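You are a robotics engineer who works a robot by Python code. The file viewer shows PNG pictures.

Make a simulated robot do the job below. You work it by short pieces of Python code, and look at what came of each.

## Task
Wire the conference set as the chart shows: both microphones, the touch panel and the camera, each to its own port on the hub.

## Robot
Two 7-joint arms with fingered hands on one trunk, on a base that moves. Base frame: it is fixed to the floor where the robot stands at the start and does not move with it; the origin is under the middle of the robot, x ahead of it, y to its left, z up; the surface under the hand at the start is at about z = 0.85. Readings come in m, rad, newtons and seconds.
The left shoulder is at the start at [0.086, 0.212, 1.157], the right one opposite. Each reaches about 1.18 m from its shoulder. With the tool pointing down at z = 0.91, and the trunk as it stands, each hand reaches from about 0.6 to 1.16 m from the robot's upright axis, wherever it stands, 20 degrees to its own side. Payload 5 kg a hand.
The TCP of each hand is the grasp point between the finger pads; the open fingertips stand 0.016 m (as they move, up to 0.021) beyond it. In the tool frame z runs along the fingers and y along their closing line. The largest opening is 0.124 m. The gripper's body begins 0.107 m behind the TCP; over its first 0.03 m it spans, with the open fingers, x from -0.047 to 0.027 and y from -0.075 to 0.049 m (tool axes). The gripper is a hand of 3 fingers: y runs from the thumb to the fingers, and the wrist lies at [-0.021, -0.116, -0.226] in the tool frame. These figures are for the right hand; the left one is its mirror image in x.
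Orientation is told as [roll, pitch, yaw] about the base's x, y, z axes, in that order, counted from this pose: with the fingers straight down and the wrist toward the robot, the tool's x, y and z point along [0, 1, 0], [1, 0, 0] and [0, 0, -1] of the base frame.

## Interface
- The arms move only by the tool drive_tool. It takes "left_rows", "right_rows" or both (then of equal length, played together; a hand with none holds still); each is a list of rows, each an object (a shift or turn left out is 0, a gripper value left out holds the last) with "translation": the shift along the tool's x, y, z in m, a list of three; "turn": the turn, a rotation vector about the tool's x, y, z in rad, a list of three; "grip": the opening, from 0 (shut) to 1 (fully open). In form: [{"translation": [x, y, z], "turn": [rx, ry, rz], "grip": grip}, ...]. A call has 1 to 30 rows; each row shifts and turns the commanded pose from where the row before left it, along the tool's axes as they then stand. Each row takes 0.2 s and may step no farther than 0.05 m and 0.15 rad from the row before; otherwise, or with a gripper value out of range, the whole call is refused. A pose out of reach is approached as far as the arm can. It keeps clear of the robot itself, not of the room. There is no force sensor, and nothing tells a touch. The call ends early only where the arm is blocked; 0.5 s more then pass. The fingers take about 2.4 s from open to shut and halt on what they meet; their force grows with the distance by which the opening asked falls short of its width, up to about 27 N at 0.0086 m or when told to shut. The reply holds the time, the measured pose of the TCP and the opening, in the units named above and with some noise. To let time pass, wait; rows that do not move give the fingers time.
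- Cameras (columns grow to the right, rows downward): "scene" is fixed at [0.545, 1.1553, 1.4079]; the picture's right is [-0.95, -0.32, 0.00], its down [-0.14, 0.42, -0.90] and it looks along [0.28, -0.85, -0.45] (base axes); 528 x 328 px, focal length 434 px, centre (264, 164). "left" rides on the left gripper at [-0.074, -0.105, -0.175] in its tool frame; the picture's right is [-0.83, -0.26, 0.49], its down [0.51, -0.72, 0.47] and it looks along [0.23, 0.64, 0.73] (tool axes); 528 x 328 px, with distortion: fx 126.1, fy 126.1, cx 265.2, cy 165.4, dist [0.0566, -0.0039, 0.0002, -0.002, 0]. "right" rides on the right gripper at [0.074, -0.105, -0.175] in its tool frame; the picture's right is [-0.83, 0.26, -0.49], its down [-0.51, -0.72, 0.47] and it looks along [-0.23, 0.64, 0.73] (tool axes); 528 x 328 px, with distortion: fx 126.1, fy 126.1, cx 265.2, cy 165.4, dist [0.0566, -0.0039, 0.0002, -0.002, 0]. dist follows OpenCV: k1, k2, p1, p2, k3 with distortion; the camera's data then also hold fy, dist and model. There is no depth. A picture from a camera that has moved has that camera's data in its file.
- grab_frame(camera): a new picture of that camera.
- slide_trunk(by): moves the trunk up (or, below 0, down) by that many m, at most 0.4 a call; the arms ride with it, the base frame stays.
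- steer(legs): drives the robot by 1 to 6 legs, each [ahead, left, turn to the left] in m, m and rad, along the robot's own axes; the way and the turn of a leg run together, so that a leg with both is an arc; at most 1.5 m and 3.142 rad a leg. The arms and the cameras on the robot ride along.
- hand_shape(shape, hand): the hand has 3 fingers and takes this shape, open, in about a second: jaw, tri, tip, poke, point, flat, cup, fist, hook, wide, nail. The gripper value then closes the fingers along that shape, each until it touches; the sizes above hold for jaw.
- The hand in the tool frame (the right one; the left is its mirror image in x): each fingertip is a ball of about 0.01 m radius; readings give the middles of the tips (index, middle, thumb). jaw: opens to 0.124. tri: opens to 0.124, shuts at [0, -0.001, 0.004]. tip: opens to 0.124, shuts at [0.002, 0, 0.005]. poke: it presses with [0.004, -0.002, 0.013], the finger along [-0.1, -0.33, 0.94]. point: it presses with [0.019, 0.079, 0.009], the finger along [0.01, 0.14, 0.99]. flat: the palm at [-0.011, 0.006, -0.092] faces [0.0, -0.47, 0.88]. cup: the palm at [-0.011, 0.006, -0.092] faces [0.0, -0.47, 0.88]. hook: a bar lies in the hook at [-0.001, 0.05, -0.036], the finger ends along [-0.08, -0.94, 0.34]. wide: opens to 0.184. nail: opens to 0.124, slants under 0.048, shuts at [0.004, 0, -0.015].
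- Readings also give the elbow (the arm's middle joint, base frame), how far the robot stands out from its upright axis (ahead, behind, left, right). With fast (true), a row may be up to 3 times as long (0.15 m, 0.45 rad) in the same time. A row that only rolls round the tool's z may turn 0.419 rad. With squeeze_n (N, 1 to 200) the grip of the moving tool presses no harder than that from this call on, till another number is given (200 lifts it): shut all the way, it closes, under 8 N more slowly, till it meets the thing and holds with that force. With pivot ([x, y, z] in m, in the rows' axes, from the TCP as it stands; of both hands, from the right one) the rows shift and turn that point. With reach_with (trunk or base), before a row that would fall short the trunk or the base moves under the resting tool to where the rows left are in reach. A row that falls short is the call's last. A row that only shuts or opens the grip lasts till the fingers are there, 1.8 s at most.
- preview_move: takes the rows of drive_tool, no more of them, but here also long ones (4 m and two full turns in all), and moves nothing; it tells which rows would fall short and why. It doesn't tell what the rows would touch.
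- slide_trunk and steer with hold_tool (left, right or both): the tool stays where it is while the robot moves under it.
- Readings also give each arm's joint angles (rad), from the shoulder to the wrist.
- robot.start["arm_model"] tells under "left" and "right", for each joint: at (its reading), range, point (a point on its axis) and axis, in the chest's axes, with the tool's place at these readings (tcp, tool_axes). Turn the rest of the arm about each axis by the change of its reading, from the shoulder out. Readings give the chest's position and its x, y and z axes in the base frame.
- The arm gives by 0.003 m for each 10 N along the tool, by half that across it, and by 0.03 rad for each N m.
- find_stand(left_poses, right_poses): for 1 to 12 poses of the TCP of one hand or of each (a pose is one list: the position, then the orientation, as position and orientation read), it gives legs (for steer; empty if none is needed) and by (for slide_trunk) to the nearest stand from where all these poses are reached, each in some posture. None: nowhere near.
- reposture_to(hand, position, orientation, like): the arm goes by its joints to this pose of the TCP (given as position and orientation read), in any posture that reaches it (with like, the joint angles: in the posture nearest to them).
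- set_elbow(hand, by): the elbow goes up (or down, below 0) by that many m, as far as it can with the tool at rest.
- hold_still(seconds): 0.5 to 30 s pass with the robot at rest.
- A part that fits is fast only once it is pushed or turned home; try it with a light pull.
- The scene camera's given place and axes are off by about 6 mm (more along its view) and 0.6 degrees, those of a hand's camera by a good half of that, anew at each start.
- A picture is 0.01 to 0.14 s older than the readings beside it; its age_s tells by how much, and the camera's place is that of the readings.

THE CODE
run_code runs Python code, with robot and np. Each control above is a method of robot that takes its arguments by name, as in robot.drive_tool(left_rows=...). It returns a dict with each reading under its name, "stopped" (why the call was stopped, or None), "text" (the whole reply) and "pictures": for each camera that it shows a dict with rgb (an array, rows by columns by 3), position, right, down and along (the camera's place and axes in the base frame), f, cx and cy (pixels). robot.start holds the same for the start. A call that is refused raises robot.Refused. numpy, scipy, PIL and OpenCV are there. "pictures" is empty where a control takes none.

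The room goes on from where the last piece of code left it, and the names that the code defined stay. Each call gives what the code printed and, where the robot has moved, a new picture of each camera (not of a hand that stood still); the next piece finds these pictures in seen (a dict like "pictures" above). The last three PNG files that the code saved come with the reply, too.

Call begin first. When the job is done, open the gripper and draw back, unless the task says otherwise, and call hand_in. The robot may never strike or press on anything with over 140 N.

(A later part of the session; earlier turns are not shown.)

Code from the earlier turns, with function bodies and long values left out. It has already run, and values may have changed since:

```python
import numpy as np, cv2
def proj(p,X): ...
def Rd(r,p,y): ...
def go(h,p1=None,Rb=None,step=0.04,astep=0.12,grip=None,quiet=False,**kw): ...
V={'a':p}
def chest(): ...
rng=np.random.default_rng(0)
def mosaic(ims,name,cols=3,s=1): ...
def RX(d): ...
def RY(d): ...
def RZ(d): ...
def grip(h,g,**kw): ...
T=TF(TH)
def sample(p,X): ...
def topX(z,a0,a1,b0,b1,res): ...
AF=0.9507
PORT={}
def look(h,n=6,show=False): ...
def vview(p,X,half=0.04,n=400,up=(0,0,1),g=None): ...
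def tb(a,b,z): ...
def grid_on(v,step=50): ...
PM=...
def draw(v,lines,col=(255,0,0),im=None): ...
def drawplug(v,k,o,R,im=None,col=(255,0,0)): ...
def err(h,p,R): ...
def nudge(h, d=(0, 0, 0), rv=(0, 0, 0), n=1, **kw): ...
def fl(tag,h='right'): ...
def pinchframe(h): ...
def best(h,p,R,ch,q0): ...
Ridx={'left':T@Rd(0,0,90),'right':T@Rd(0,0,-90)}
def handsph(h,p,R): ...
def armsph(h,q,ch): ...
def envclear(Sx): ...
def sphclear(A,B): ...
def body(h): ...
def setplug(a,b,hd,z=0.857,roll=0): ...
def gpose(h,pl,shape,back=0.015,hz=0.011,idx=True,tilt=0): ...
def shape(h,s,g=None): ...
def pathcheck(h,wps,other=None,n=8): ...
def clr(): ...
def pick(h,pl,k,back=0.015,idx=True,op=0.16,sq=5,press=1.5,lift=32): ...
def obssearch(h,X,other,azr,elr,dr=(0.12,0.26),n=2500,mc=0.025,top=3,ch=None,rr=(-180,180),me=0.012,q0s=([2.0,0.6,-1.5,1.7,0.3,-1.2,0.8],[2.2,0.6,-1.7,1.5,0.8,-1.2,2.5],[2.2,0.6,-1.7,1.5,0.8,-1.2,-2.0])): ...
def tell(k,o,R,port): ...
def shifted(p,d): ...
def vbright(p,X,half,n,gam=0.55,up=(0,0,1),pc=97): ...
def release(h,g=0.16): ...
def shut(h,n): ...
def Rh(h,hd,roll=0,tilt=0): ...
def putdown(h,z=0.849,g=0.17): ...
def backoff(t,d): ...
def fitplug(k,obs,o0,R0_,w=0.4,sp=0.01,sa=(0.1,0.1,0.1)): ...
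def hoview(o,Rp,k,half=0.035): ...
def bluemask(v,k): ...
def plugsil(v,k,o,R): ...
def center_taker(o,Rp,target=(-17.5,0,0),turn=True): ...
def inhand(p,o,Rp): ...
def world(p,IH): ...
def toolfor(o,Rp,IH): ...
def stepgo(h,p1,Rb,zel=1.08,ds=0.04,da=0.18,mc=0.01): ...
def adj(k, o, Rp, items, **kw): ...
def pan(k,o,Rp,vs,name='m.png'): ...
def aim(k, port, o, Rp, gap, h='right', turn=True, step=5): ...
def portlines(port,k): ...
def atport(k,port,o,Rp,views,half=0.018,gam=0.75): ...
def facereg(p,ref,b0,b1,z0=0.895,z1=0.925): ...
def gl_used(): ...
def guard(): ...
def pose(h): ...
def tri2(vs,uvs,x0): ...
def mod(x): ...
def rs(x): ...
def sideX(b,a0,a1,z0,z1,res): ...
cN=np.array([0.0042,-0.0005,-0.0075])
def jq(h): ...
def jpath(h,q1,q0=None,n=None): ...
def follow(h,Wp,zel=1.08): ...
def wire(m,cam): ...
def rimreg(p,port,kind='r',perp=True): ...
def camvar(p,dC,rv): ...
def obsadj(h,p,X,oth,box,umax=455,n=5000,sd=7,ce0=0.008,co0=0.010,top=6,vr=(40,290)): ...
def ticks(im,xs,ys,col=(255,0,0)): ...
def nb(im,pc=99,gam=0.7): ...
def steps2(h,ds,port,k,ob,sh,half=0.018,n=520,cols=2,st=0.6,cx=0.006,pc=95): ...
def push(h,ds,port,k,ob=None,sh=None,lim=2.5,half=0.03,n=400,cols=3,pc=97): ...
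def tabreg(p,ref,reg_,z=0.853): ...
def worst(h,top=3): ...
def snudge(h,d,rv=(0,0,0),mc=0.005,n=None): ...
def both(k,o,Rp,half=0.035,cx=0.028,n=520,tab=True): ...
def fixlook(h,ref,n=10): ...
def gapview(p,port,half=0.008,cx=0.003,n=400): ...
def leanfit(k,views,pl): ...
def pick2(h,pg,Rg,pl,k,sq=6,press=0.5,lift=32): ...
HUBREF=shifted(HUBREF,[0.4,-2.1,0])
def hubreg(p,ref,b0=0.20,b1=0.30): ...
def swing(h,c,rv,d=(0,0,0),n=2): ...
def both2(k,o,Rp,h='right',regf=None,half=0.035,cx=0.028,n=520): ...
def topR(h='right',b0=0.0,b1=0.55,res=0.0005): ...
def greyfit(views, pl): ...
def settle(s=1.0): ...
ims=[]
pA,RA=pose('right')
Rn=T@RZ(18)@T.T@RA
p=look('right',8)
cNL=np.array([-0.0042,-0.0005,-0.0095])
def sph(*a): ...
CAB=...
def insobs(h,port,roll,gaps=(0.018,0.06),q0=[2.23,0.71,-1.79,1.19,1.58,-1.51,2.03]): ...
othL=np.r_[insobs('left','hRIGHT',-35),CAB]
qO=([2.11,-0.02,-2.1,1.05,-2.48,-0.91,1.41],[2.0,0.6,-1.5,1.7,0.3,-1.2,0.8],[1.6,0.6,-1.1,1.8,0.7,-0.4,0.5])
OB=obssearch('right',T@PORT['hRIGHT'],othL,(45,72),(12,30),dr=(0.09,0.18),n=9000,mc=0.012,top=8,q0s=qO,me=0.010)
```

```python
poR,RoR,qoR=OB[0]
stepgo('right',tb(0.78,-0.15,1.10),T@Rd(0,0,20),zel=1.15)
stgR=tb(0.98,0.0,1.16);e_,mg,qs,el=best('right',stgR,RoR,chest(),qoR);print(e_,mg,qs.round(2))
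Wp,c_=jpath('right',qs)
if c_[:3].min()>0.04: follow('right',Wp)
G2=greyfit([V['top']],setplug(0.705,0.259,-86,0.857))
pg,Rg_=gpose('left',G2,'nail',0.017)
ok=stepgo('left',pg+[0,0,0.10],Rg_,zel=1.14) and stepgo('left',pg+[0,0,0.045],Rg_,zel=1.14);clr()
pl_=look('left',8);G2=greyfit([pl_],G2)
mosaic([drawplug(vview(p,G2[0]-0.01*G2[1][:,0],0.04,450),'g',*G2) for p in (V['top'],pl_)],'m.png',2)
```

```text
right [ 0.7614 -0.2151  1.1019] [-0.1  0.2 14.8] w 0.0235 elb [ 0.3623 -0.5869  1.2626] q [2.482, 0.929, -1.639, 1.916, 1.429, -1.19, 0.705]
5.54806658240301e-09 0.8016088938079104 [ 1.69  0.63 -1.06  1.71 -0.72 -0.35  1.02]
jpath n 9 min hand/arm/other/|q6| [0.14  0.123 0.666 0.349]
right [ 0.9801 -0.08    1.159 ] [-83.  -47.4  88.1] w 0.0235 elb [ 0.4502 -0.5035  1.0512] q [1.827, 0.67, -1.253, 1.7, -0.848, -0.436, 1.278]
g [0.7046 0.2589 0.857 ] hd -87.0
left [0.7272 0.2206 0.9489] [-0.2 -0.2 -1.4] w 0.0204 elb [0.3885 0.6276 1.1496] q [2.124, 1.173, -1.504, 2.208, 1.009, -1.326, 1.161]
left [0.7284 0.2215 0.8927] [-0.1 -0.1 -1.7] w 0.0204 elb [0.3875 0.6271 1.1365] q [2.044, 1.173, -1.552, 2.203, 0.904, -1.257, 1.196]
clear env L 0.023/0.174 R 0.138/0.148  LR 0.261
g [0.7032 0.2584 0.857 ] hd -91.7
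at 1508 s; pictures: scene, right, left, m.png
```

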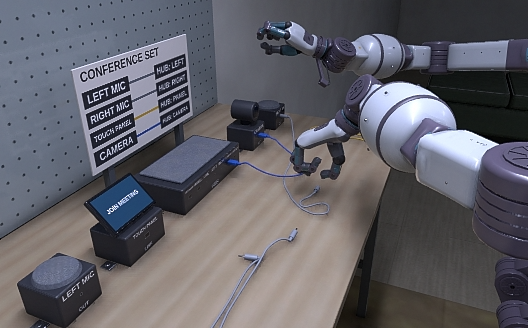

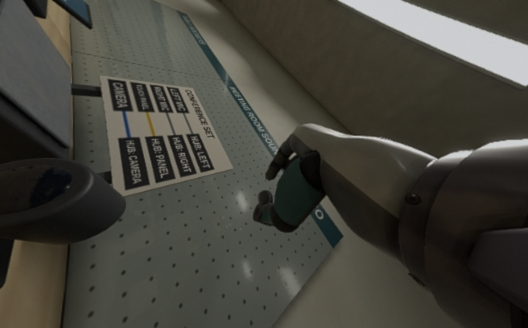

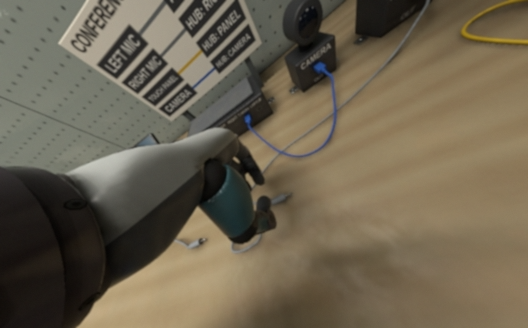

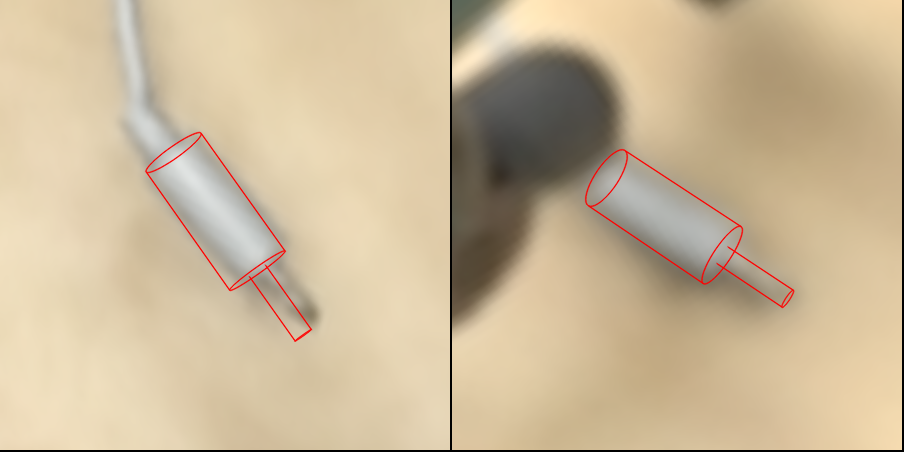

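```python
G2=setplug(0.7043,0.2586,-87,0.857);grip('left',0.18)
pick('left',G2,'g',back=0.017,idx=True,sq=6,press=1.5,lift=48)
```

```text
descend 18 [-0.9 -0.4 15.2] [-0.05 -0.06  0.05]
descend 5 [0.8 0.1 6.9] [-0.05 -0.06  0.05]
down [-1.9 -0.4 -2.2]
down 1513.4 w 0.0222 gap 44.4 [[-5.4, 21.7, -15.5], [12.4, -3.9, -56.6], [-3.9, -22.7, -16.0]]
shut 1515.9 w 0.0083 gap 28.4 [[-5.6, 12.2, -14.8], [12.5, -2.7, -71.4], [-3.1, -16.0, -17.4]]
[-1.9 -1.  -2.1]
up 1518.0 w 0.0083 gap 28.4 [[-5.6, 12.2, -14.8], [12.5, -2.7, -71.4], [-3.1, -16.0, -17.4]]
at 1518 s; pictures: scene, left, m.png
```

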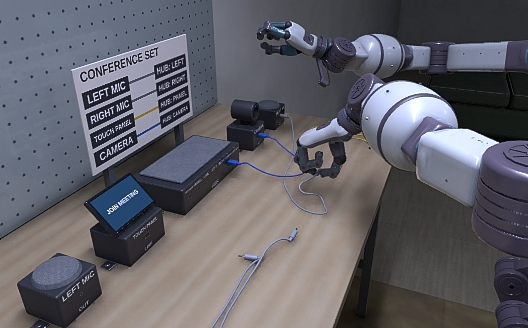

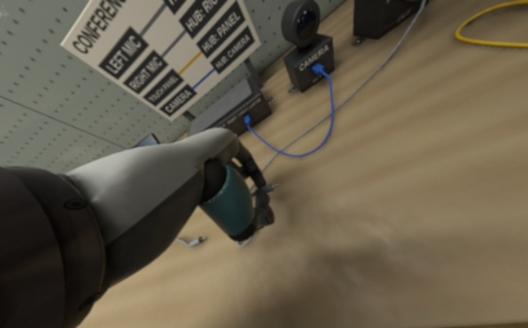

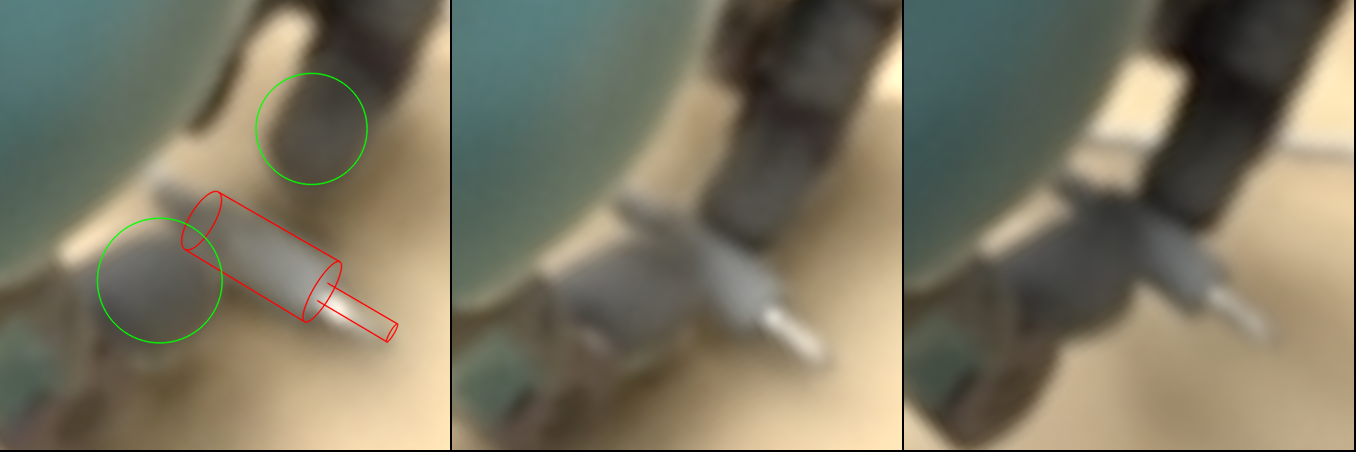

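```python
shut('left',8)
Rn=Rh('left',-45,0);ok=stepgo('left',tb(0.77,0.31,0.93)-Rn@cNL,Rn,zel=1.15);fl('','left')
Rn=Rh('left',0,-35)@RZ(-7);print((T.T@Rn@RZ(7)@[-1,0,0]).round(2),(T.T@Rn@[-1,0,0]).round(2))
pn=T@(PORT['hRIGHT']+[-0.017-0.014-0.025,0.0,0.003])-Rn@cNL
ok=ok and stepgo('left',pn+T@[-0.04,0,0.03],Rn,zel=1.15);fl('','left')
ok=ok and stepgo('left',pn,Rn,zel=1.15,mc=0.005);fl('','left');clr()
print(pathcheck('right',[(poR+T@[-0.03,-0.07,0.10],RoR),(poR+T@[-0.01,-0.01,0.04],RoR),(poR,RoR)]))
```

```text
left [0.7888 0.2498 0.9203] [ 0.3  0.2 40.2] w 0.0069 elb [0.4598 0.5706 1.2024] q [2.323, 0.967, -1.82, 2.007, 1.002, -1.611, 1.84]
 1525.5 w 0.0069 gap 28.1 [[-5.6, 12.2, -14.8], [13.3, -2.0, -70.3], [-3.6, -15.7, -17.0]]
[ 1. -0.  0.] [ 0.99  0.1  -0.07]
left [0.8753 0.2359 0.9139] [ 4.6 34.5 93.3] w 0.0069 elb [0.5053 0.5221 1.1642] q [2.175, 0.845, -1.599, 1.449, 1.604, -1.648, 2.274]
 1532.2 w 0.0069 gap 28.1 [[-5.6, 12.2, -14.8], [13.3, -2.0, -70.3], [-3.6, -15.7, -17.0]]
left [0.9124 0.2346 0.8851] [ 4.5 34.6 93.8] w 0.0063 elb [0.5277 0.4933 1.1525] q [2.128, 0.771, -1.6, 1.307, 1.58, -1.609, 2.215]
 1535.0 w 0.0063 gap 28.1 [[-5.6, 12.2, -14.8], [13.3, -2.0, -70.3], [-3.6, -15.7, -17.0]]
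clear env L 0.015/0.120 R 0.136/0.148  LR 0.253
path hand/arm/other/err [[0.062, 0.088, 0.081, 0.0], [0.042, 0.048, 0.024, 0.0], [0.03, 0.038, 0.023, 0.0]]
[[0.0616 0.0875 0.0812 0.    ]
 [0.0416 0.0483 0.024  0.    ]
 [0.0299 0.0378 0.0233 0.    ]]
at 1535 s; pictures: scene, left
```

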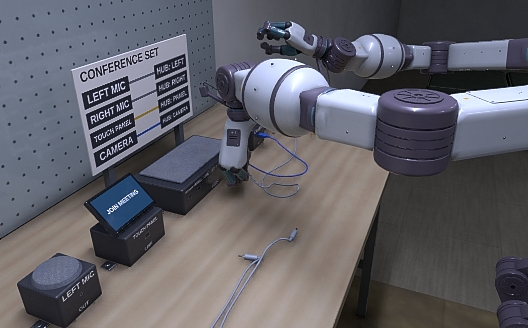

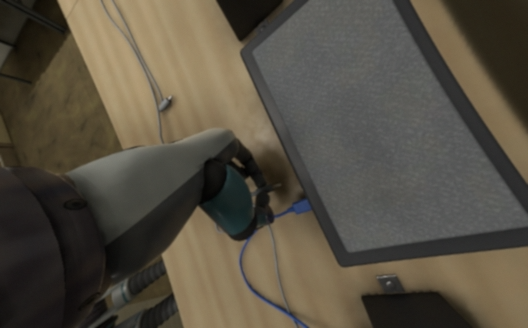

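```python
ok=stepgo('right',poR+T@[-0.03,-0.07,0.10],RoR,zel=1.02) and stepgo('right',poR+T@[-0.01,-0.015,0.04],RoR,zel=1.02,ds=0.025) and stepgo('right',poR,RoR,zel=1.02,ds=0.02);clr();fl('','left')
pr_=look('right',12);pl_=look('left',12);print(pr_['position']@T,pl_['position']@T)
pL,RL=pose('left');o1=pL+RL@cNL+T@[0.017,0,0];Rp1=T.copy();X=T@PORT['hRIGHT']
vs=[vbright(p,o1+T@[0.006,0,0],0.022,520,0.7,pc=99) for p in (pr_,pl_)]
v3=vbright(pr_,X,0.02,520,0.6,pc=90)
mosaic([grid_on(drawplug(v,'g',o1,Rp1)) for v in vs]+[grid_on(vs[0]),grid_on(draw(v3,portlines('hRIGHT','g'),(0,255,0)))],'m.png',2)
```

```text
right [1.0535 0.102  1.1257] [-83.3 -46.9  87.9] w 0.0235 elb [ 0.5385 -0.3359  1.028 ] q [1.852, 0.272, -1.29, 1.354, -0.925, -0.487, 1.244]
right [1.0825 0.1572 1.0678] [-83.3 -47.   87.9] w 0.0235 elb [ 0.5557 -0.2695  1.0303] q [1.868, 0.138, -1.407, 1.145, -1.121, -0.545, 1.492]
right [1.0922 0.1723 1.026 ] [-83.3 -47.   87.8] w 0.0235 elb [ 0.5571 -0.2495  1.0397] q [1.897, 0.087, -1.552, 1.04, -1.173, -0.627, 1.662]
clear env L 0.014/0.118 R 0.029/0.039  LR 0.026
 1552.3 w 0.0063 gap 27.0 [[-5.6, 12.2, -14.8], [13.3, -2.0, -70.3], [-2.4, -14.6, -15.4]]
[0.8954 0.2172 0.9143] [0.9742 0.3334 1.0774]
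at 1552 s; pictures: scene, right, m.png
```

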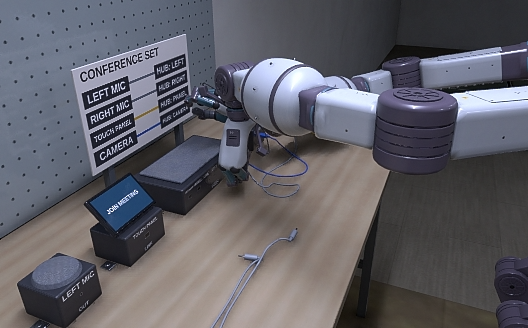

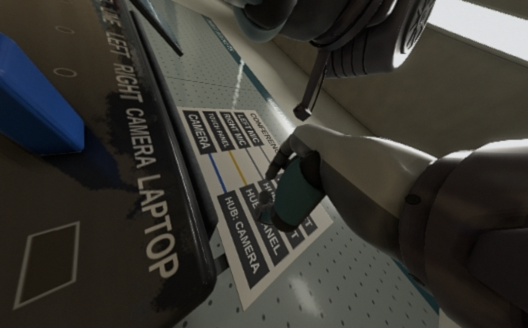

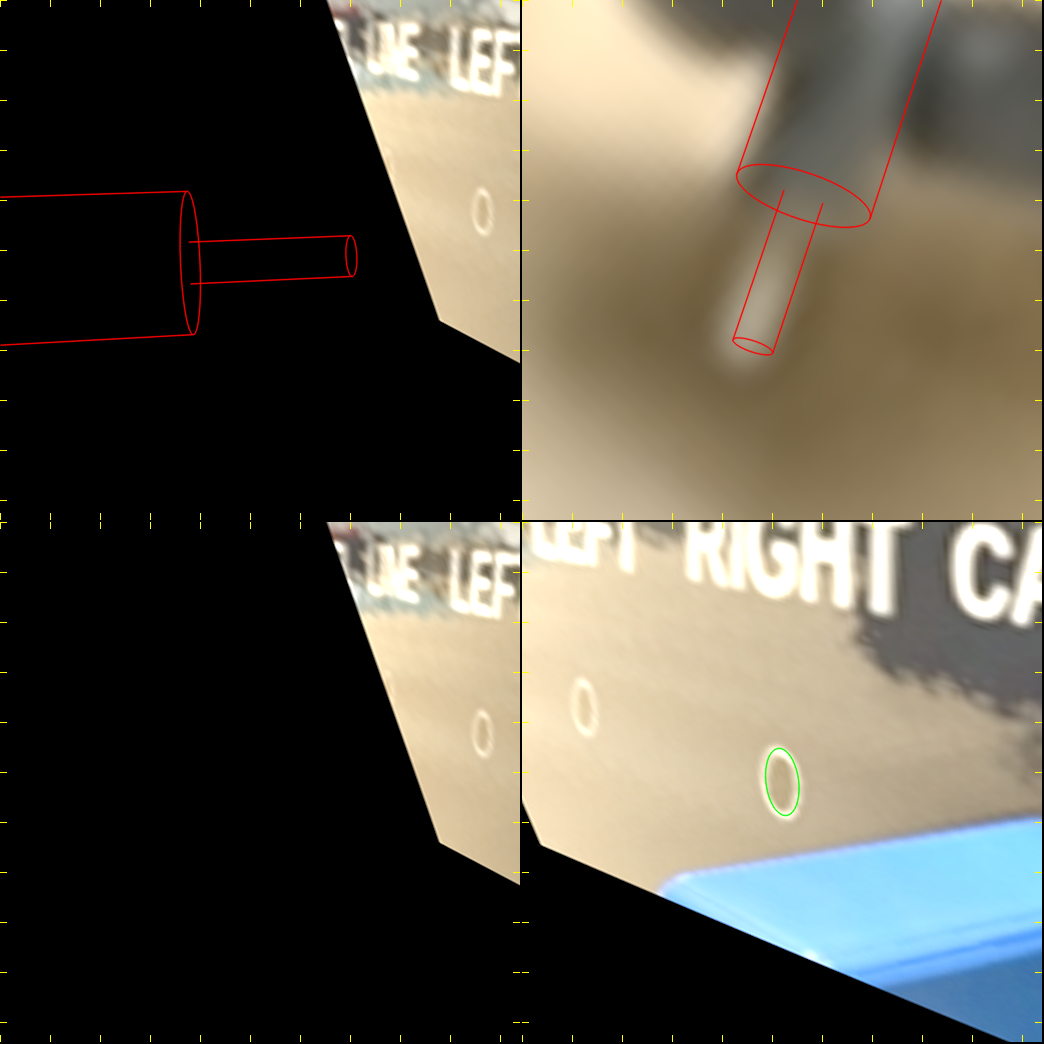

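```python
pL,RL=pose('left')
othL=np.r_[body('left'),handsph('left',pL+T@[0.034,0,-0.003],RL),CAB]
OA=obsadj('right',pr_,X-T@[0.035,0,0.005],othL,[(0.882,0.908),(0.19,0.235),(0.912,0.935)],umax=490,n=30000,sd=16,ce0=0.008,co0=0.008,top=8,vr=(20,300))
```

```text
962
0.041 0.044 [0.886 0.191 0.927] [ 5. -5. -3.] [300. 194.] mg 0.56 arm 0.037 0.055
0.038 0.044 [0.892 0.192 0.924] [ 3. -4. -4.] [195. 115.] mg 0.55 arm 0.033 0.054
0.035 0.044 [0.899 0.191 0.928] [  2. -15. -29.] [290. 217.] mg 0.54 arm 0.044 0.072
0.037 0.041 [0.892 0.193 0.931] [  2. -13. -31.] [188.  61.] mg 0.54 arm 0.047 0.081
0.035 0.041 [0.886 0.192 0.921] [ 7. -5. -2.] [45. 28.] mg 0.56 arm 0.035 0.045
0.033 0.040 [0.898 0.191 0.92 ] [-11.  -9. -15.] [206.  73.] mg 0.52 arm 0.052 0.075
0.039 0.040 [0.884 0.194 0.926] [ 3. -9. -4.] [344. 227.] mg 0.56 arm 0.047 0.057
0.034 0.040 [0.901 0.195 0.927] [ 13. -15. -18.] [315. 221.] mg 0.55 arm 0.035 0.048
at 1552 s; pictures: none, as the robot has not moved
```

```python
def inview(q,X,umax=490,vr=(20,308)):
    d=X-q['position']
    if d@q['along']/np.linalg.norm(d)<0.45: return None
    uv=proj(q,X)[0];return uv if abs(uv[0]-265)<umax-265 and vr[0]<uv[1]<vr[1] else None
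def obsadj(h,p,Xs,oth,box,umax=490,n=5000,sd=7,ce0=0.008,co0=0.010,top=6,vr=(20,308),mu=(0,0,0),wd=0.15):
    pL,RL=pose(h);C0=p['position'];res=[]
    for i in range(n):
        Cn=np.array([rng.uniform(*r) for r in box]);rv=rng.normal(mu,sd,3);dC=Cn-C0@T
        q,Q=camvar(p,dC,rv);uv=[inview(q,X,umax,vr) for X in Xs]
        if any(u is None for u in uv): continue
        Rn=Q@RL;pn=q['position']+Q@(pL-C0);Sx=handsph(h,pn,Rn);ce=envclear(Sx)
        if ce<ce0: continue
        co=sphclear(Sx,oth)
        if co>co0: res.append((min(ce,co*0.8,0.016)-wd*np.linalg.norm(q['position']-Xs[0])-0.00005*np.linalg.norm(rv),ce,co,Cn,rv,np.ravel(uv),pn,Rn))
    res.sort(key=lambda r:-r[0]);out=[];print(len(res))
    for r_ in res[:60]:
        e_,mg,q_,el=best(h,r_[6],r_[7],chest(),jq(h));As=armsph(h,q_,chest())
        if e_>0.002 or envclear(As)<0.015 or sphclear(As,oth)<0.015: continue
        out.append(r_[6:]);print('%.3f %.3f'%r_[1:3],r_[3].round(3),r_[4].round(),r_[5].round(),'mg %.2f arm %.3f %.3f q6 %.2f'%(mg,envclear(As),sphclear(As,oth),q_[5]))
        if len(out)>=top: break
    return out
OA=obsadj('right',pr_,[X,X-T@[0.035,0,0.003]],othL,[(0.875,0.908),(0.17,0.235),(0.912,0.94)],n=40000,sd=18,mu=(0,0,20),ce0=0.008,co0=0.008,top=8)
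```

```text
1039
0.018 0.021 [0.901 0.216 0.915] [-5. 10. 11.] [144. 116.  74.  26.] mg 0.42 arm 0.024 0.057 q6 -0.28
0.030 0.020 [0.887 0.214 0.914] [-2.  5.  5.] [120. 114.  46.  25.] mg 0.48 arm 0.038 0.059 q6 -0.43
0.028 0.020 [0.881 0.217 0.92 ] [-5.  9.  2.] [132. 115.  60.  35.] mg 0.48 arm 0.044 0.073 q6 -0.42
0.028 0.019 [0.883 0.216 0.913] [-3.  5.  4.] [129. 116.  65.  34.] mg 0.48 arm 0.041 0.063 q6 -0.44
0.030 0.022 [0.879 0.209 0.915] [-6.  3.  1.] [129. 104.  74.  23.] mg 0.51 arm 0.048 0.068 q6 -0.46
0.028 0.023 [0.879 0.213 0.921] [-7.  9. -1.] [137. 102.  73.  21.] mg 0.49 arm 0.048 0.075 q6 -0.45
0.023 0.020 [0.898 0.205 0.923] [-5. 12. 13.] [134. 121.  65.  45.] mg 0.45 arm 0.018 0.056 q6 -0.27
0.019 0.021 [0.88  0.217 0.923] [11. 16. 18.] [127. 186.  44. 146.] mg 0.47 arm 0.020 0.037 q6 -0.44
at 1552 s; pictures: none, as the robot has not moved
```

```python
pn,Rn=OA[1];stepgo('right',pn,Rn,zel=1.02,ds=0.015,da=0.08,mc=0.006)
nudge('left',[14,0,-3],n=3);settle(1.0);clr();fl('','left')
pr_=look('right',12);pl_=look('left',12);print(pr_['position']@T,pl_['position']@T)
pr2,shL=rimreg(pr_,'hRIGHT','o')
pl2=hubreg(pl_,HUBREF,0.20,0.36)
o1=o1+T@[0.015,0,-0.003]
vs=atport('g','hRIGHT',o1,Rp1,[pr2,pl2],half=0.024)
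```

```text
right [1.0895 0.1864 1.0078] [-76.  -45.4  87.6] w 0.0235 elb [ 0.5611 -0.2481  1.0453] q [1.909, 0.091, -1.562, 1.035, -1.185, -0.51, 1.745]
clear env L 0.011/0.109 R 0.029/0.037  LR 0.024
 1556.9 w 0.0063 gap 27.0 [[-5.6, 12.2, -14.8], [13.3, -2.0, -70.3], [-2.4, -14.6, -15.4]]
[0.8871 0.2146 0.9141] [0.9892 0.3329 1.0742]
rimreg 0.42 [ 0.05 -0.12 -0.32] [0.0052 0.0052]
topreg 0.37 [-1.5 -7.5  0. ]
tip-port mm [-12.66   0.47   0.67] yaw -0.0 pitch(up) 0.0 roll 0.0
at 1557 s; pictures: scene, right, left, m.png
```

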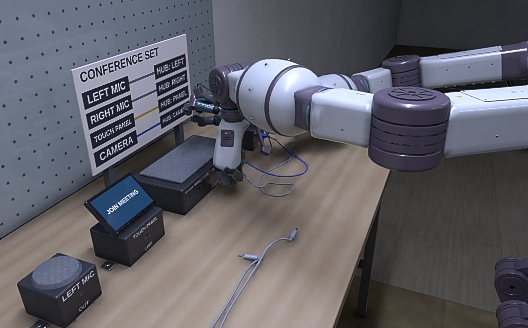

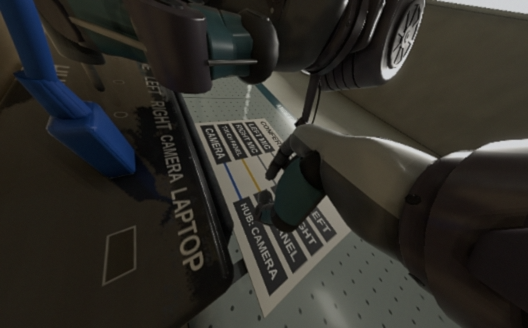

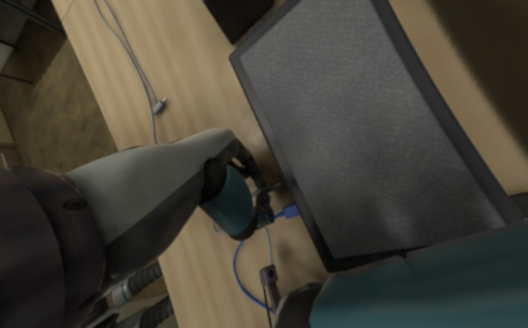

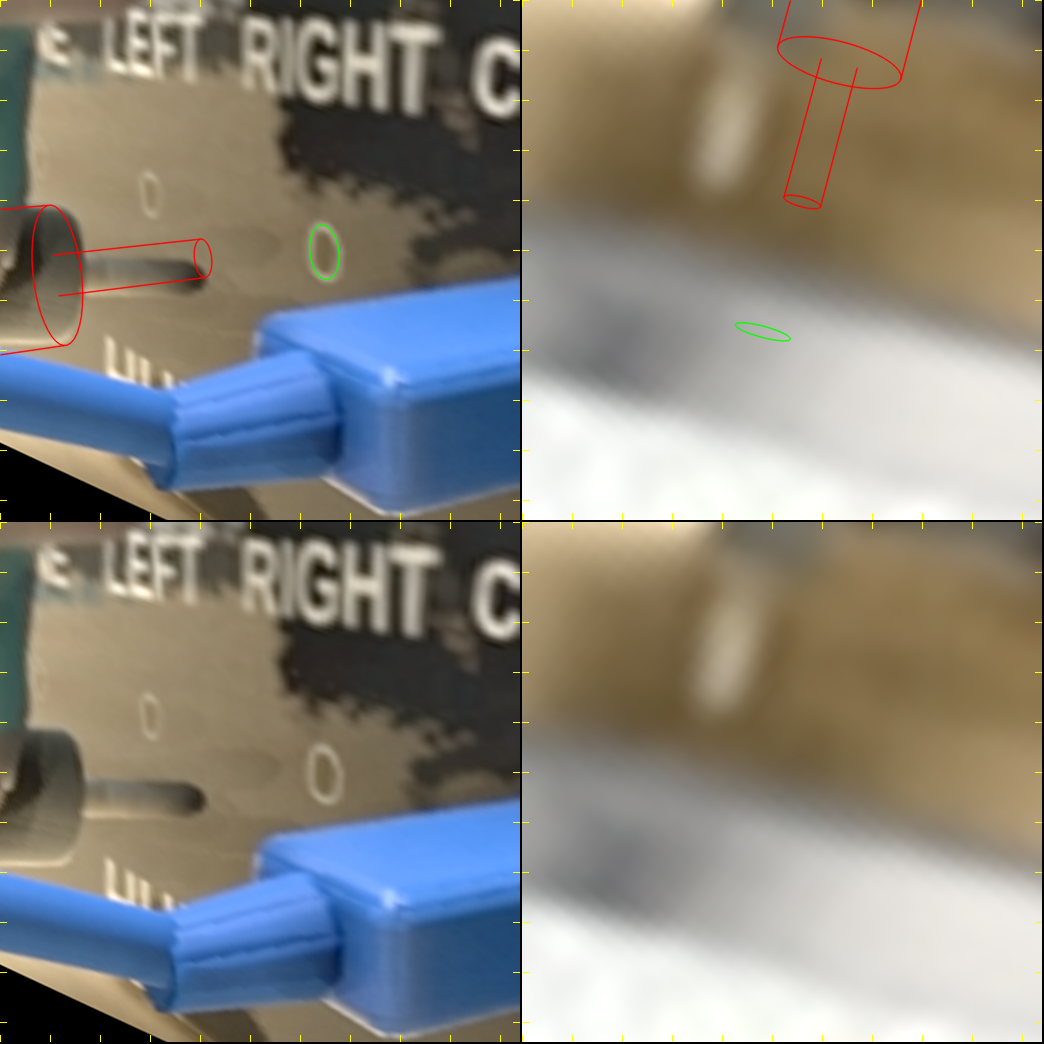

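```python
def topview(p,port,b0,b1,z=0.889,res=0.0001,marks=()):
    Xt=topX(z,0.895,0.96,b0,b1,res);im=nb(sample(p,Xt),97,0.6)
    return ticks(im,[(b1-b)/res for b in marks],[(0.96-a)/res for a in (AF,AF-0.01,AF-0.02)])
def bluereg(p):
    res=0.0001;Xt=topX(0.889,0.929,0.941,0.255,0.295,res);im=sample(p,Xt).mean(0);s=(im[:,2]-im[:,0])/(im.sum(1)+1);s=(s-np.percentile(s,20)).clip(0);s=(s/s.max()>0.5)
    c=0.295-np.nonzero(s)[0].mean()*res;print('blue at %.4f width %.1f'%(c,s.sum()*res*1000));return shifted(p,[0,(0.2748-c)*1000,0])
pl2=bluereg(pl_)
mosaic([topview(pl2,'hRIGHT',0.255,0.345,marks=(0.2748,0.3139))],'m.png',1);print(PORT['hRIGHT'],PORT['hLEFT'])
```

```text
blue at 0.2713 width 17.8
[0.9507 0.314  0.889 ] [0.9507 0.353  0.889 ]
at 1557 s; pictures: m.png
```

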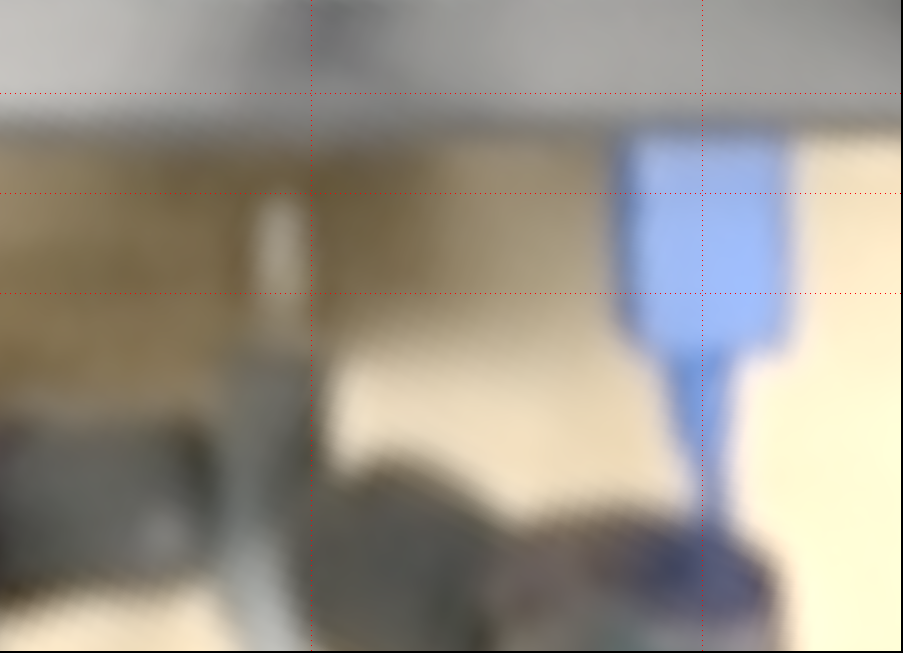

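```python
PORT['hRIGHT'][1]=0.3139
def vpt(p,X3): # a virtual view and the pixel of a 3D point
    v=vview(p,X3,0.02,400);return v,proj(v,X3)[0]
vR=vs[0];m_=PM['g']
obs=[(vR,[m_['l']-0.0017,0,0],np.array([191,277.])),(vR,[0.003,0,0],np.array([90,275.5]))]
for l_,pt_ in (([m_['l']-0.0017,0,0],tb(0.9383,0.3170,0.889)),([-0.003,0,0],tb(0.9216,0.3176,0.889))):
    v_,u_=vpt(pl2,pt_);obs.append((v_,l_,u_))
o1,Rp1=fitplug('g',obs,o1,Rp1,sa=(0.01,0.2,0.2));tell('g',o1,Rp1,'hRIGHT')
aim('g','hRIGHT',o1,Rp1,6,h='left');fl('','left');clr()
pr2=shifted(look('right',12),shL);pl2=bluereg(look('left',12))
o1=X-T@[0.020,0,0];Rp1=T.copy()
v=vbright(pr2,X-T@[0.010,0,0],0.02,650,0.7,pc=97)
mosaic([grid_on(draw(v,portlines('hRIGHT','g'),(0,255,0),drawplug(v,'g',o1,Rp1))),topview(pl2,'hRIGHT',0.265,0.33,marks=(0.2748,0.3139))],'m.png',2)
```

```text
res mm [-0.38  0.03  0.07 -0.13  0.01 -0.33 -0.2   0.55] shift [ 1.3  3.  -0.6] rot [-0.   7.7 -3.3]
tip-port mm [-11.47   2.73  -1.77] yaw -3.4 pitch(up) -7.7 roll -0.2
aim [ 7.  -4.8 -3. ] [ 0.  -7.7  3.3]
 1558.9 w 0.0063 gap 27.0 [[-5.6, 12.2, -14.8], [13.3, -2.0, -70.3], [-2.4, -14.6, -15.4]]
clear env L 0.007/0.112 R 0.029/0.037  LR 0.032
blue at 0.2728 width 18.8
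at 1559 s; pictures: scene, left, m.png
```

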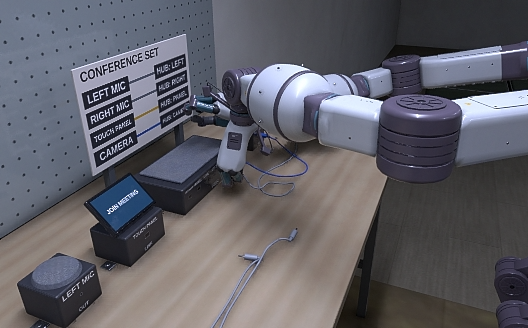

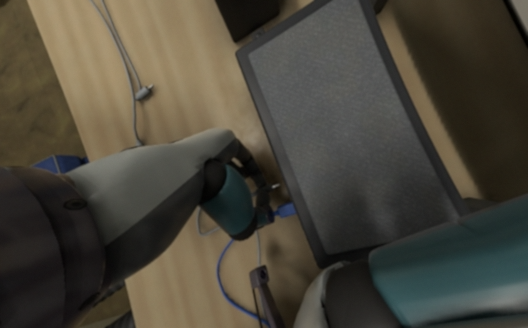

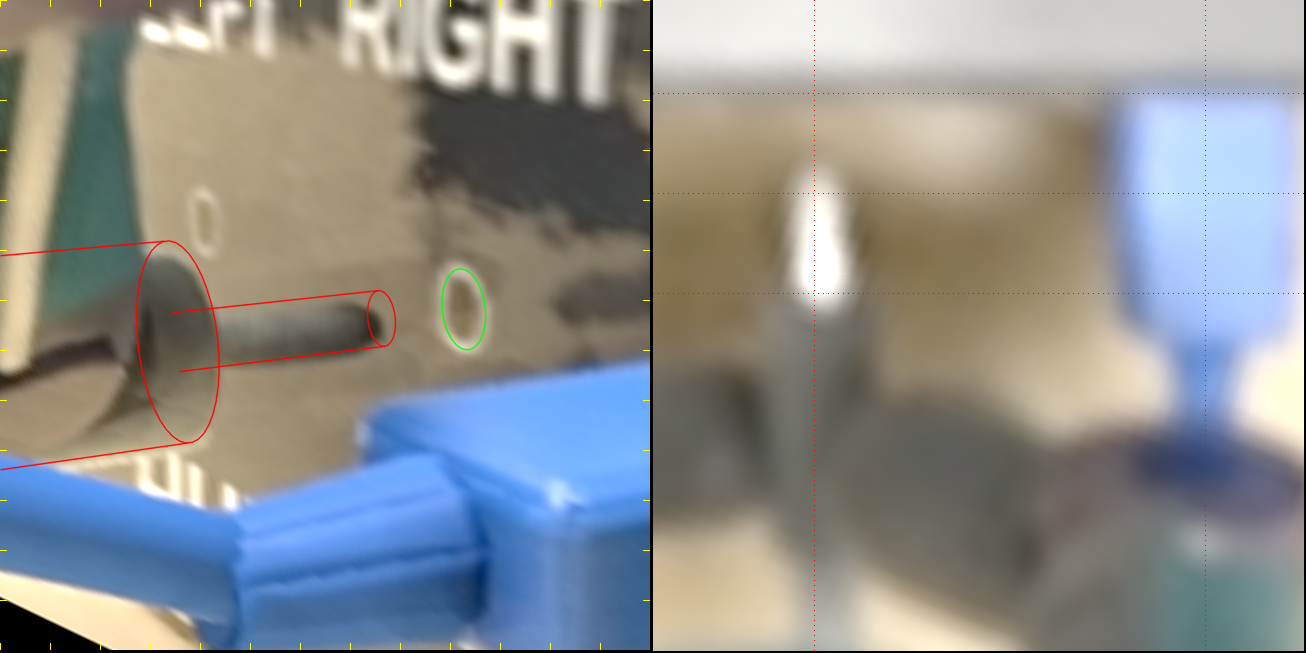

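```python
steps2('left',[[4.5,0.3,0.5],[2.5,0,0],[2.5,0,0]],'hRIGHT','g','right',shL,half=0.016,cx=0.008,st=0.5,cols=3,n=430)
```

```text
[4.5 0.3 0.5] lag [ 0.7 -1.4 -0.2] w 0.0063 idx/thumb moved [[0.0, 0.0, 0.0], [0.0, 0.0, 0.0]] i-t [  0.7  21.7 -16. ]
[7.  0.3 0.5] lag [ 1.5 -1.2  0.4] w 0.0063 idx/thumb moved [[0.0, 0.0, 0.0], [0.0, 0.0, 0.0]] i-t [  0.7  21.7 -16. ]
[9.5 0.3 0.5] lag [2.2 0.3 0.7] w 0.0063 idx/thumb moved [[0.0, 0.0, 0.0], [0.3, 1.3, 1.1]] i-t [  0.4  20.4 -17.1]
at 1564 s; pictures: scene, left, m.png
```

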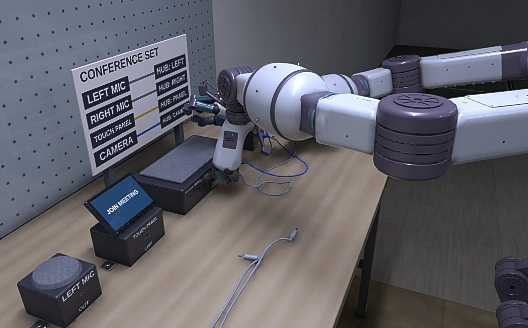

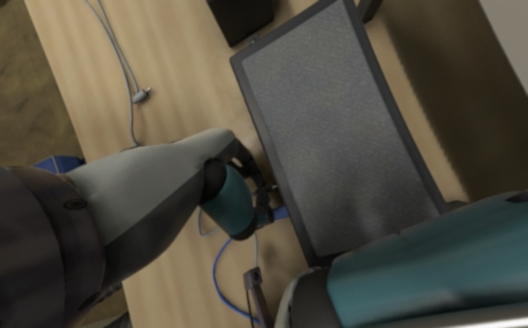

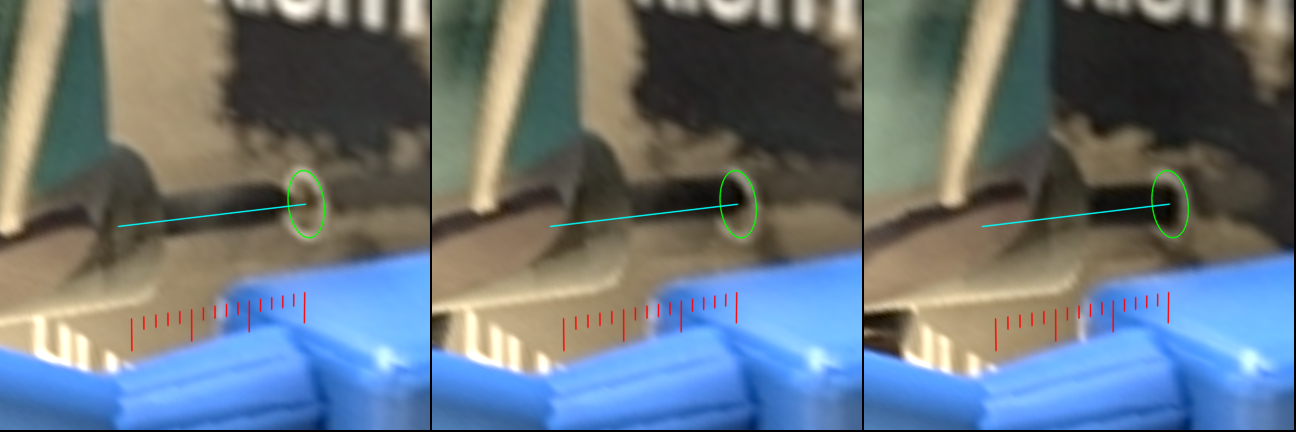

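```python
steps2('left',[lambda: shut('left',12),[2.5,0,-0.8],[2.5,0,0],[2,0,0]],'hRIGHT','g','right',shL,half=0.016,cx=0.008,st=0.5,cols=2,n=430)
```

```text
[0. 0. 0.] lag [ 0.1  0.  -0.1] w 0.0056 idx/thumb moved [[0.8, -0.7, 1.1], [0.2, -1.6, -0.0]] i-t [  1.   21.3 -15.9]
[ 2.5  0.  -0.8] lag [-2.6 -1.5 -0.3] w 0.0056 idx/thumb moved [[0.8, -0.7, 1.1], [0.2, -1.6, -0.0]] i-t [  1.   21.3 -15.9]
[ 5.   0.  -0.8] lag [-1.6 -0.5  1.1] w 0.0056 idx/thumb moved [[0.8, -0.7, 1.1], [0.2, -1.6, -0.0]] i-t [  1.   21.3 -15.9]
[ 7.   0.  -0.8] lag [-2.4 -0.9 -0.3] w 0.0056 idx/thumb moved [[0.8, -0.7, 1.1], [0.2, -1.6, -0.0]] i-t [  1.   21.3 -15.9]
at 1571 s; pictures: scene, left, m.png
```

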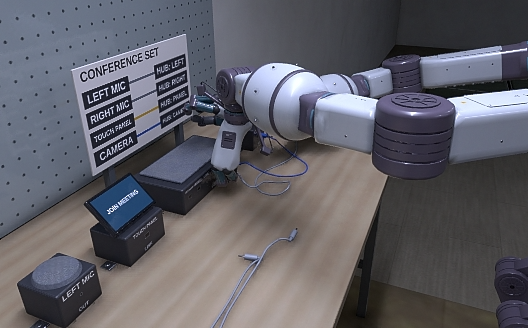

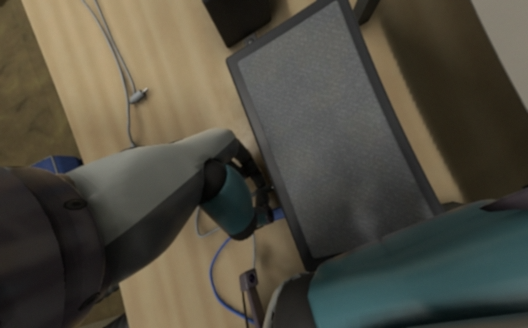

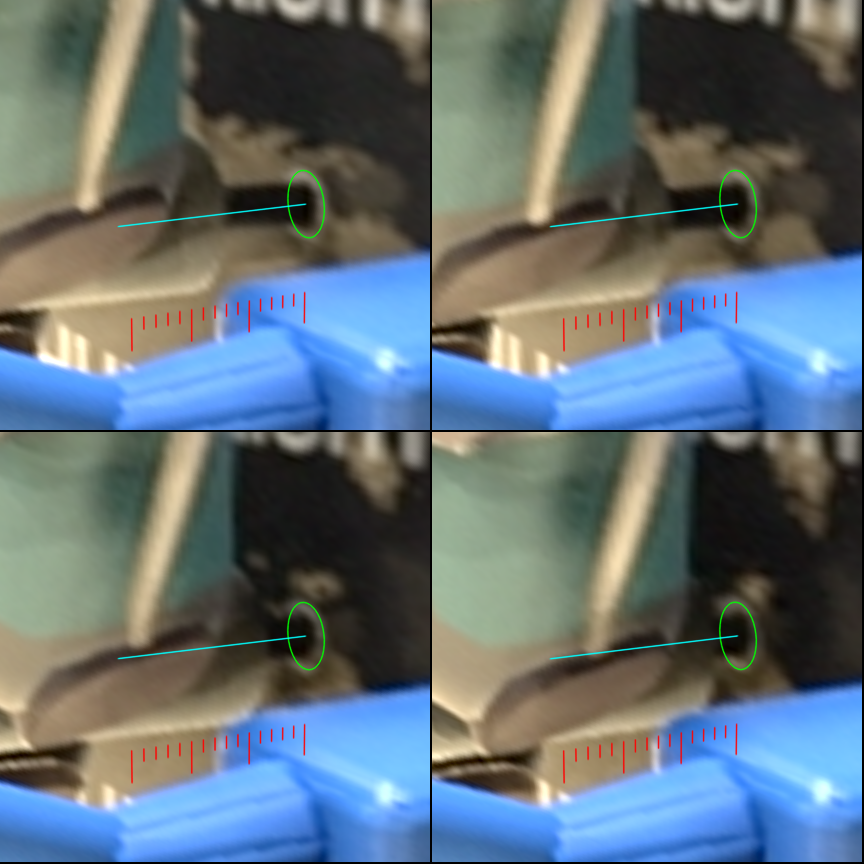

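```python
steps2('left',[[2,0.3,0],[2,0,0],[2,0,0]],'hRIGHT','g','right',shL,half=0.016,cx=0.006,st=0.5,cols=3,n=430,pc=80)
```

```text
[2.  0.3 0. ] lag [-0.9 -0.   0.4] w 0.0056 idx/thumb moved [[0.0, 0.0, 0.0], [-1.7, 0.5, 0.2]] i-t [  2.6  20.9 -16.1]
[4.  0.3 0. ] lag [-0.1  0.6 -0.3] w 0.0055 idx/thumb moved [[0.0, 0.0, 0.0], [-0.7, 1.0, -0.6]] i-t [  1.7  20.3 -15.3]
[6.  0.3 0. ] lag [-1.   0.2  1.6] w 0.0052 idx/thumb moved [[0.0, 0.0, 0.0], [-0.7, 1.0, -0.6]] i-t [  1.7  20.3 -15.3]
at 1575 s; pictures: scene, left, m.png
```

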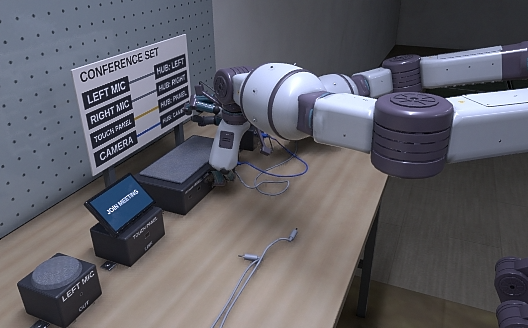

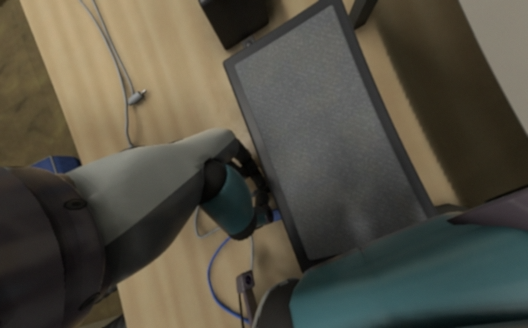

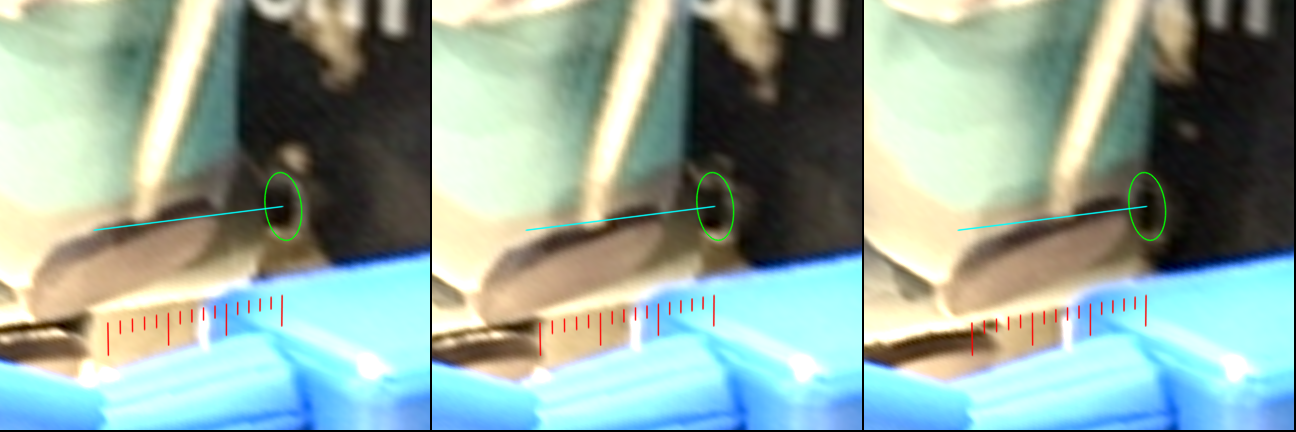

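```python
nudge('left',[-2.5,0,0]);settle(0.5);release('left',0.19);fl('','left')
pL,RL=pose('left');d_=(-RL[:,2]*0.02)@T*1000+[-4,0,0];snudge('left',d_,mc=-0.02);snudge('left',[-20,5,25],mc=-0.02);settle(0.8);clr()
pr2=shifted(look('right',14),shL)
v=vbright(pr2,X-T@[0.012,0,0],0.024,700,0.6,pc=95)
mosaic([grid_on(drawplug(v,'g',X,T)),v],'m.png',2)
```

```text
1580.1 w 0.0245 gap 46.0 [[-5.3, 21.7, -15.3], [12.8, -4.4, -57.8], [-2.3, -24.2, -16.2]]
clear env L 0.024/0.154 R 0.030/0.036  LR 0.044
at 1583 s; pictures: scene, left, m.png
```

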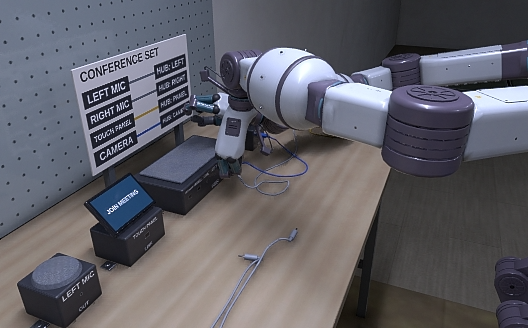

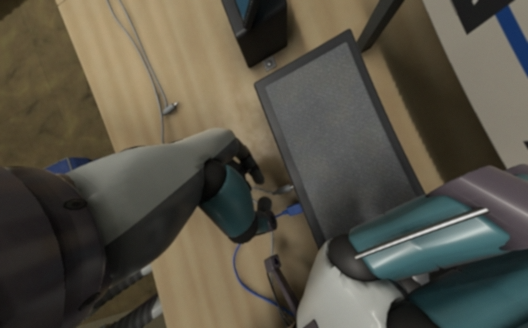

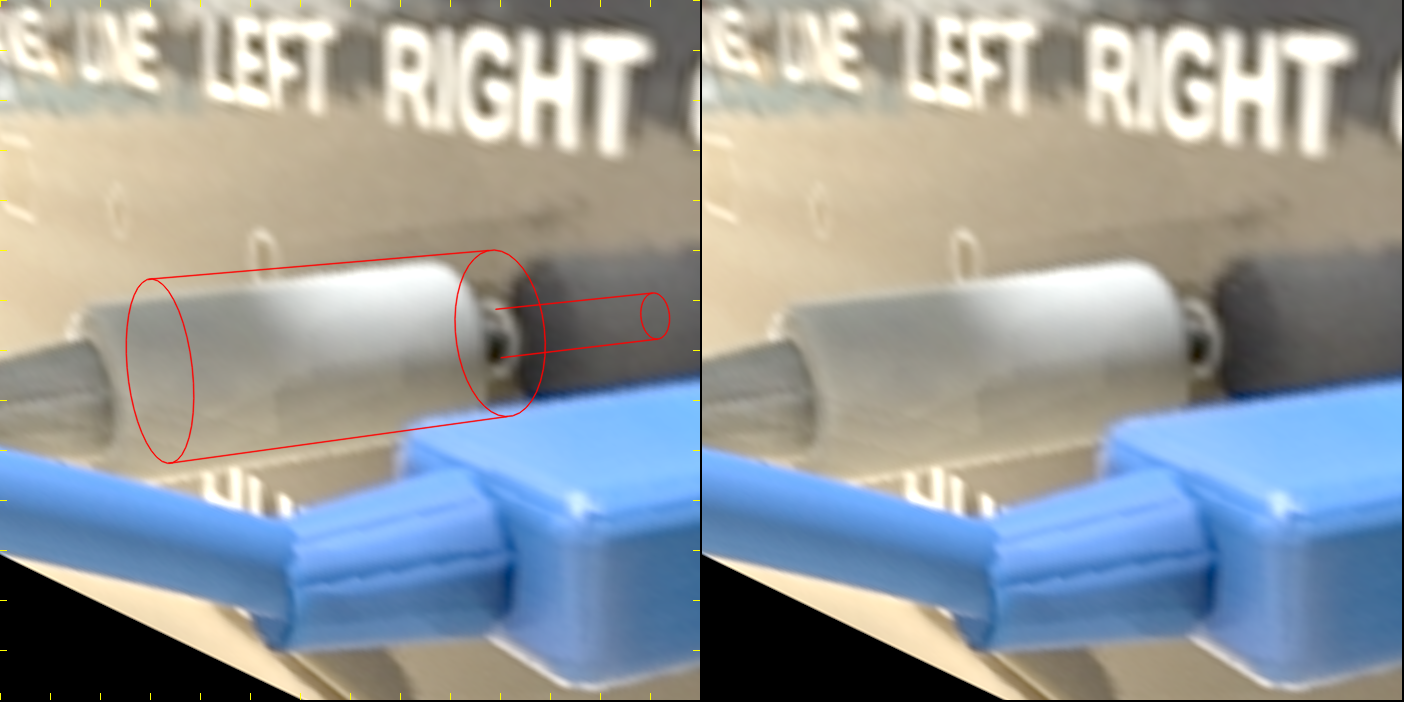

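```python
PM['g']['L']=0.0265;PM['g']['r']=0.0058
shape('left','tip',0.15)
c0L,FL=pinchframe('left');Rn=Rh('left',0,-30,0)@FL.T
pn=T@(PORT['hRIGHT']+[-0.0043-0.0265-0.0095,0.0,-0.001])-Rn@c0L
up_=-Rn[:,2]
print(pathcheck('left',[(pn+up_*0.04,Rn),(pn,Rn)]))
stepgo('left',pn+up_*0.035,Rn,zel=1.12,mc=0.003);go('left',pn+up_*0.016,Rn,step=0.01,quiet=True);settle(1.0);print(err('left',pn,Rn));clr()
oP=X-T@[0.0043,0,0];RP=T@RY(-2)
pr2,pl2,vs=both2('g',oP,RP,h='left',regf=bluereg,n=600)
```

```text
tip 1587.5 w 0.0206 gap 40.2 [[-1.2, 19.5, 4.7], [13.2, -4.6, -55.5], [0.1, -20.6, 3.1]]
path hand/arm/other/err [[0.019, 0.153, 0.035, 0.0], [0.018, 0.121, 0.019, 0.0]]
[[0.0191 0.1528 0.0348 0.    ]
 [0.018  0.1205 0.0191 0.    ]]
left [0.9336 0.2536 0.9234] [ 2.1 27.1 89.9] w 0.0206 elb [0.5368 0.4787 1.1789] q [2.217, 0.726, -1.649, 1.25, 1.508, -1.682, 2.152]
(array([ 1. ,  7.7, 12.6]), array([ 0.01,  0.07, -0.41]))
clear env L 0.017/0.132 R 0.030/0.036  LR 0.030
blue at 0.2695 width 21.4
tips-plug [[-36.5, 25.1, 3.5], [-34.6, -9.8, 23.3]]
at 1592 s; pictures: scene, left, m.png
```

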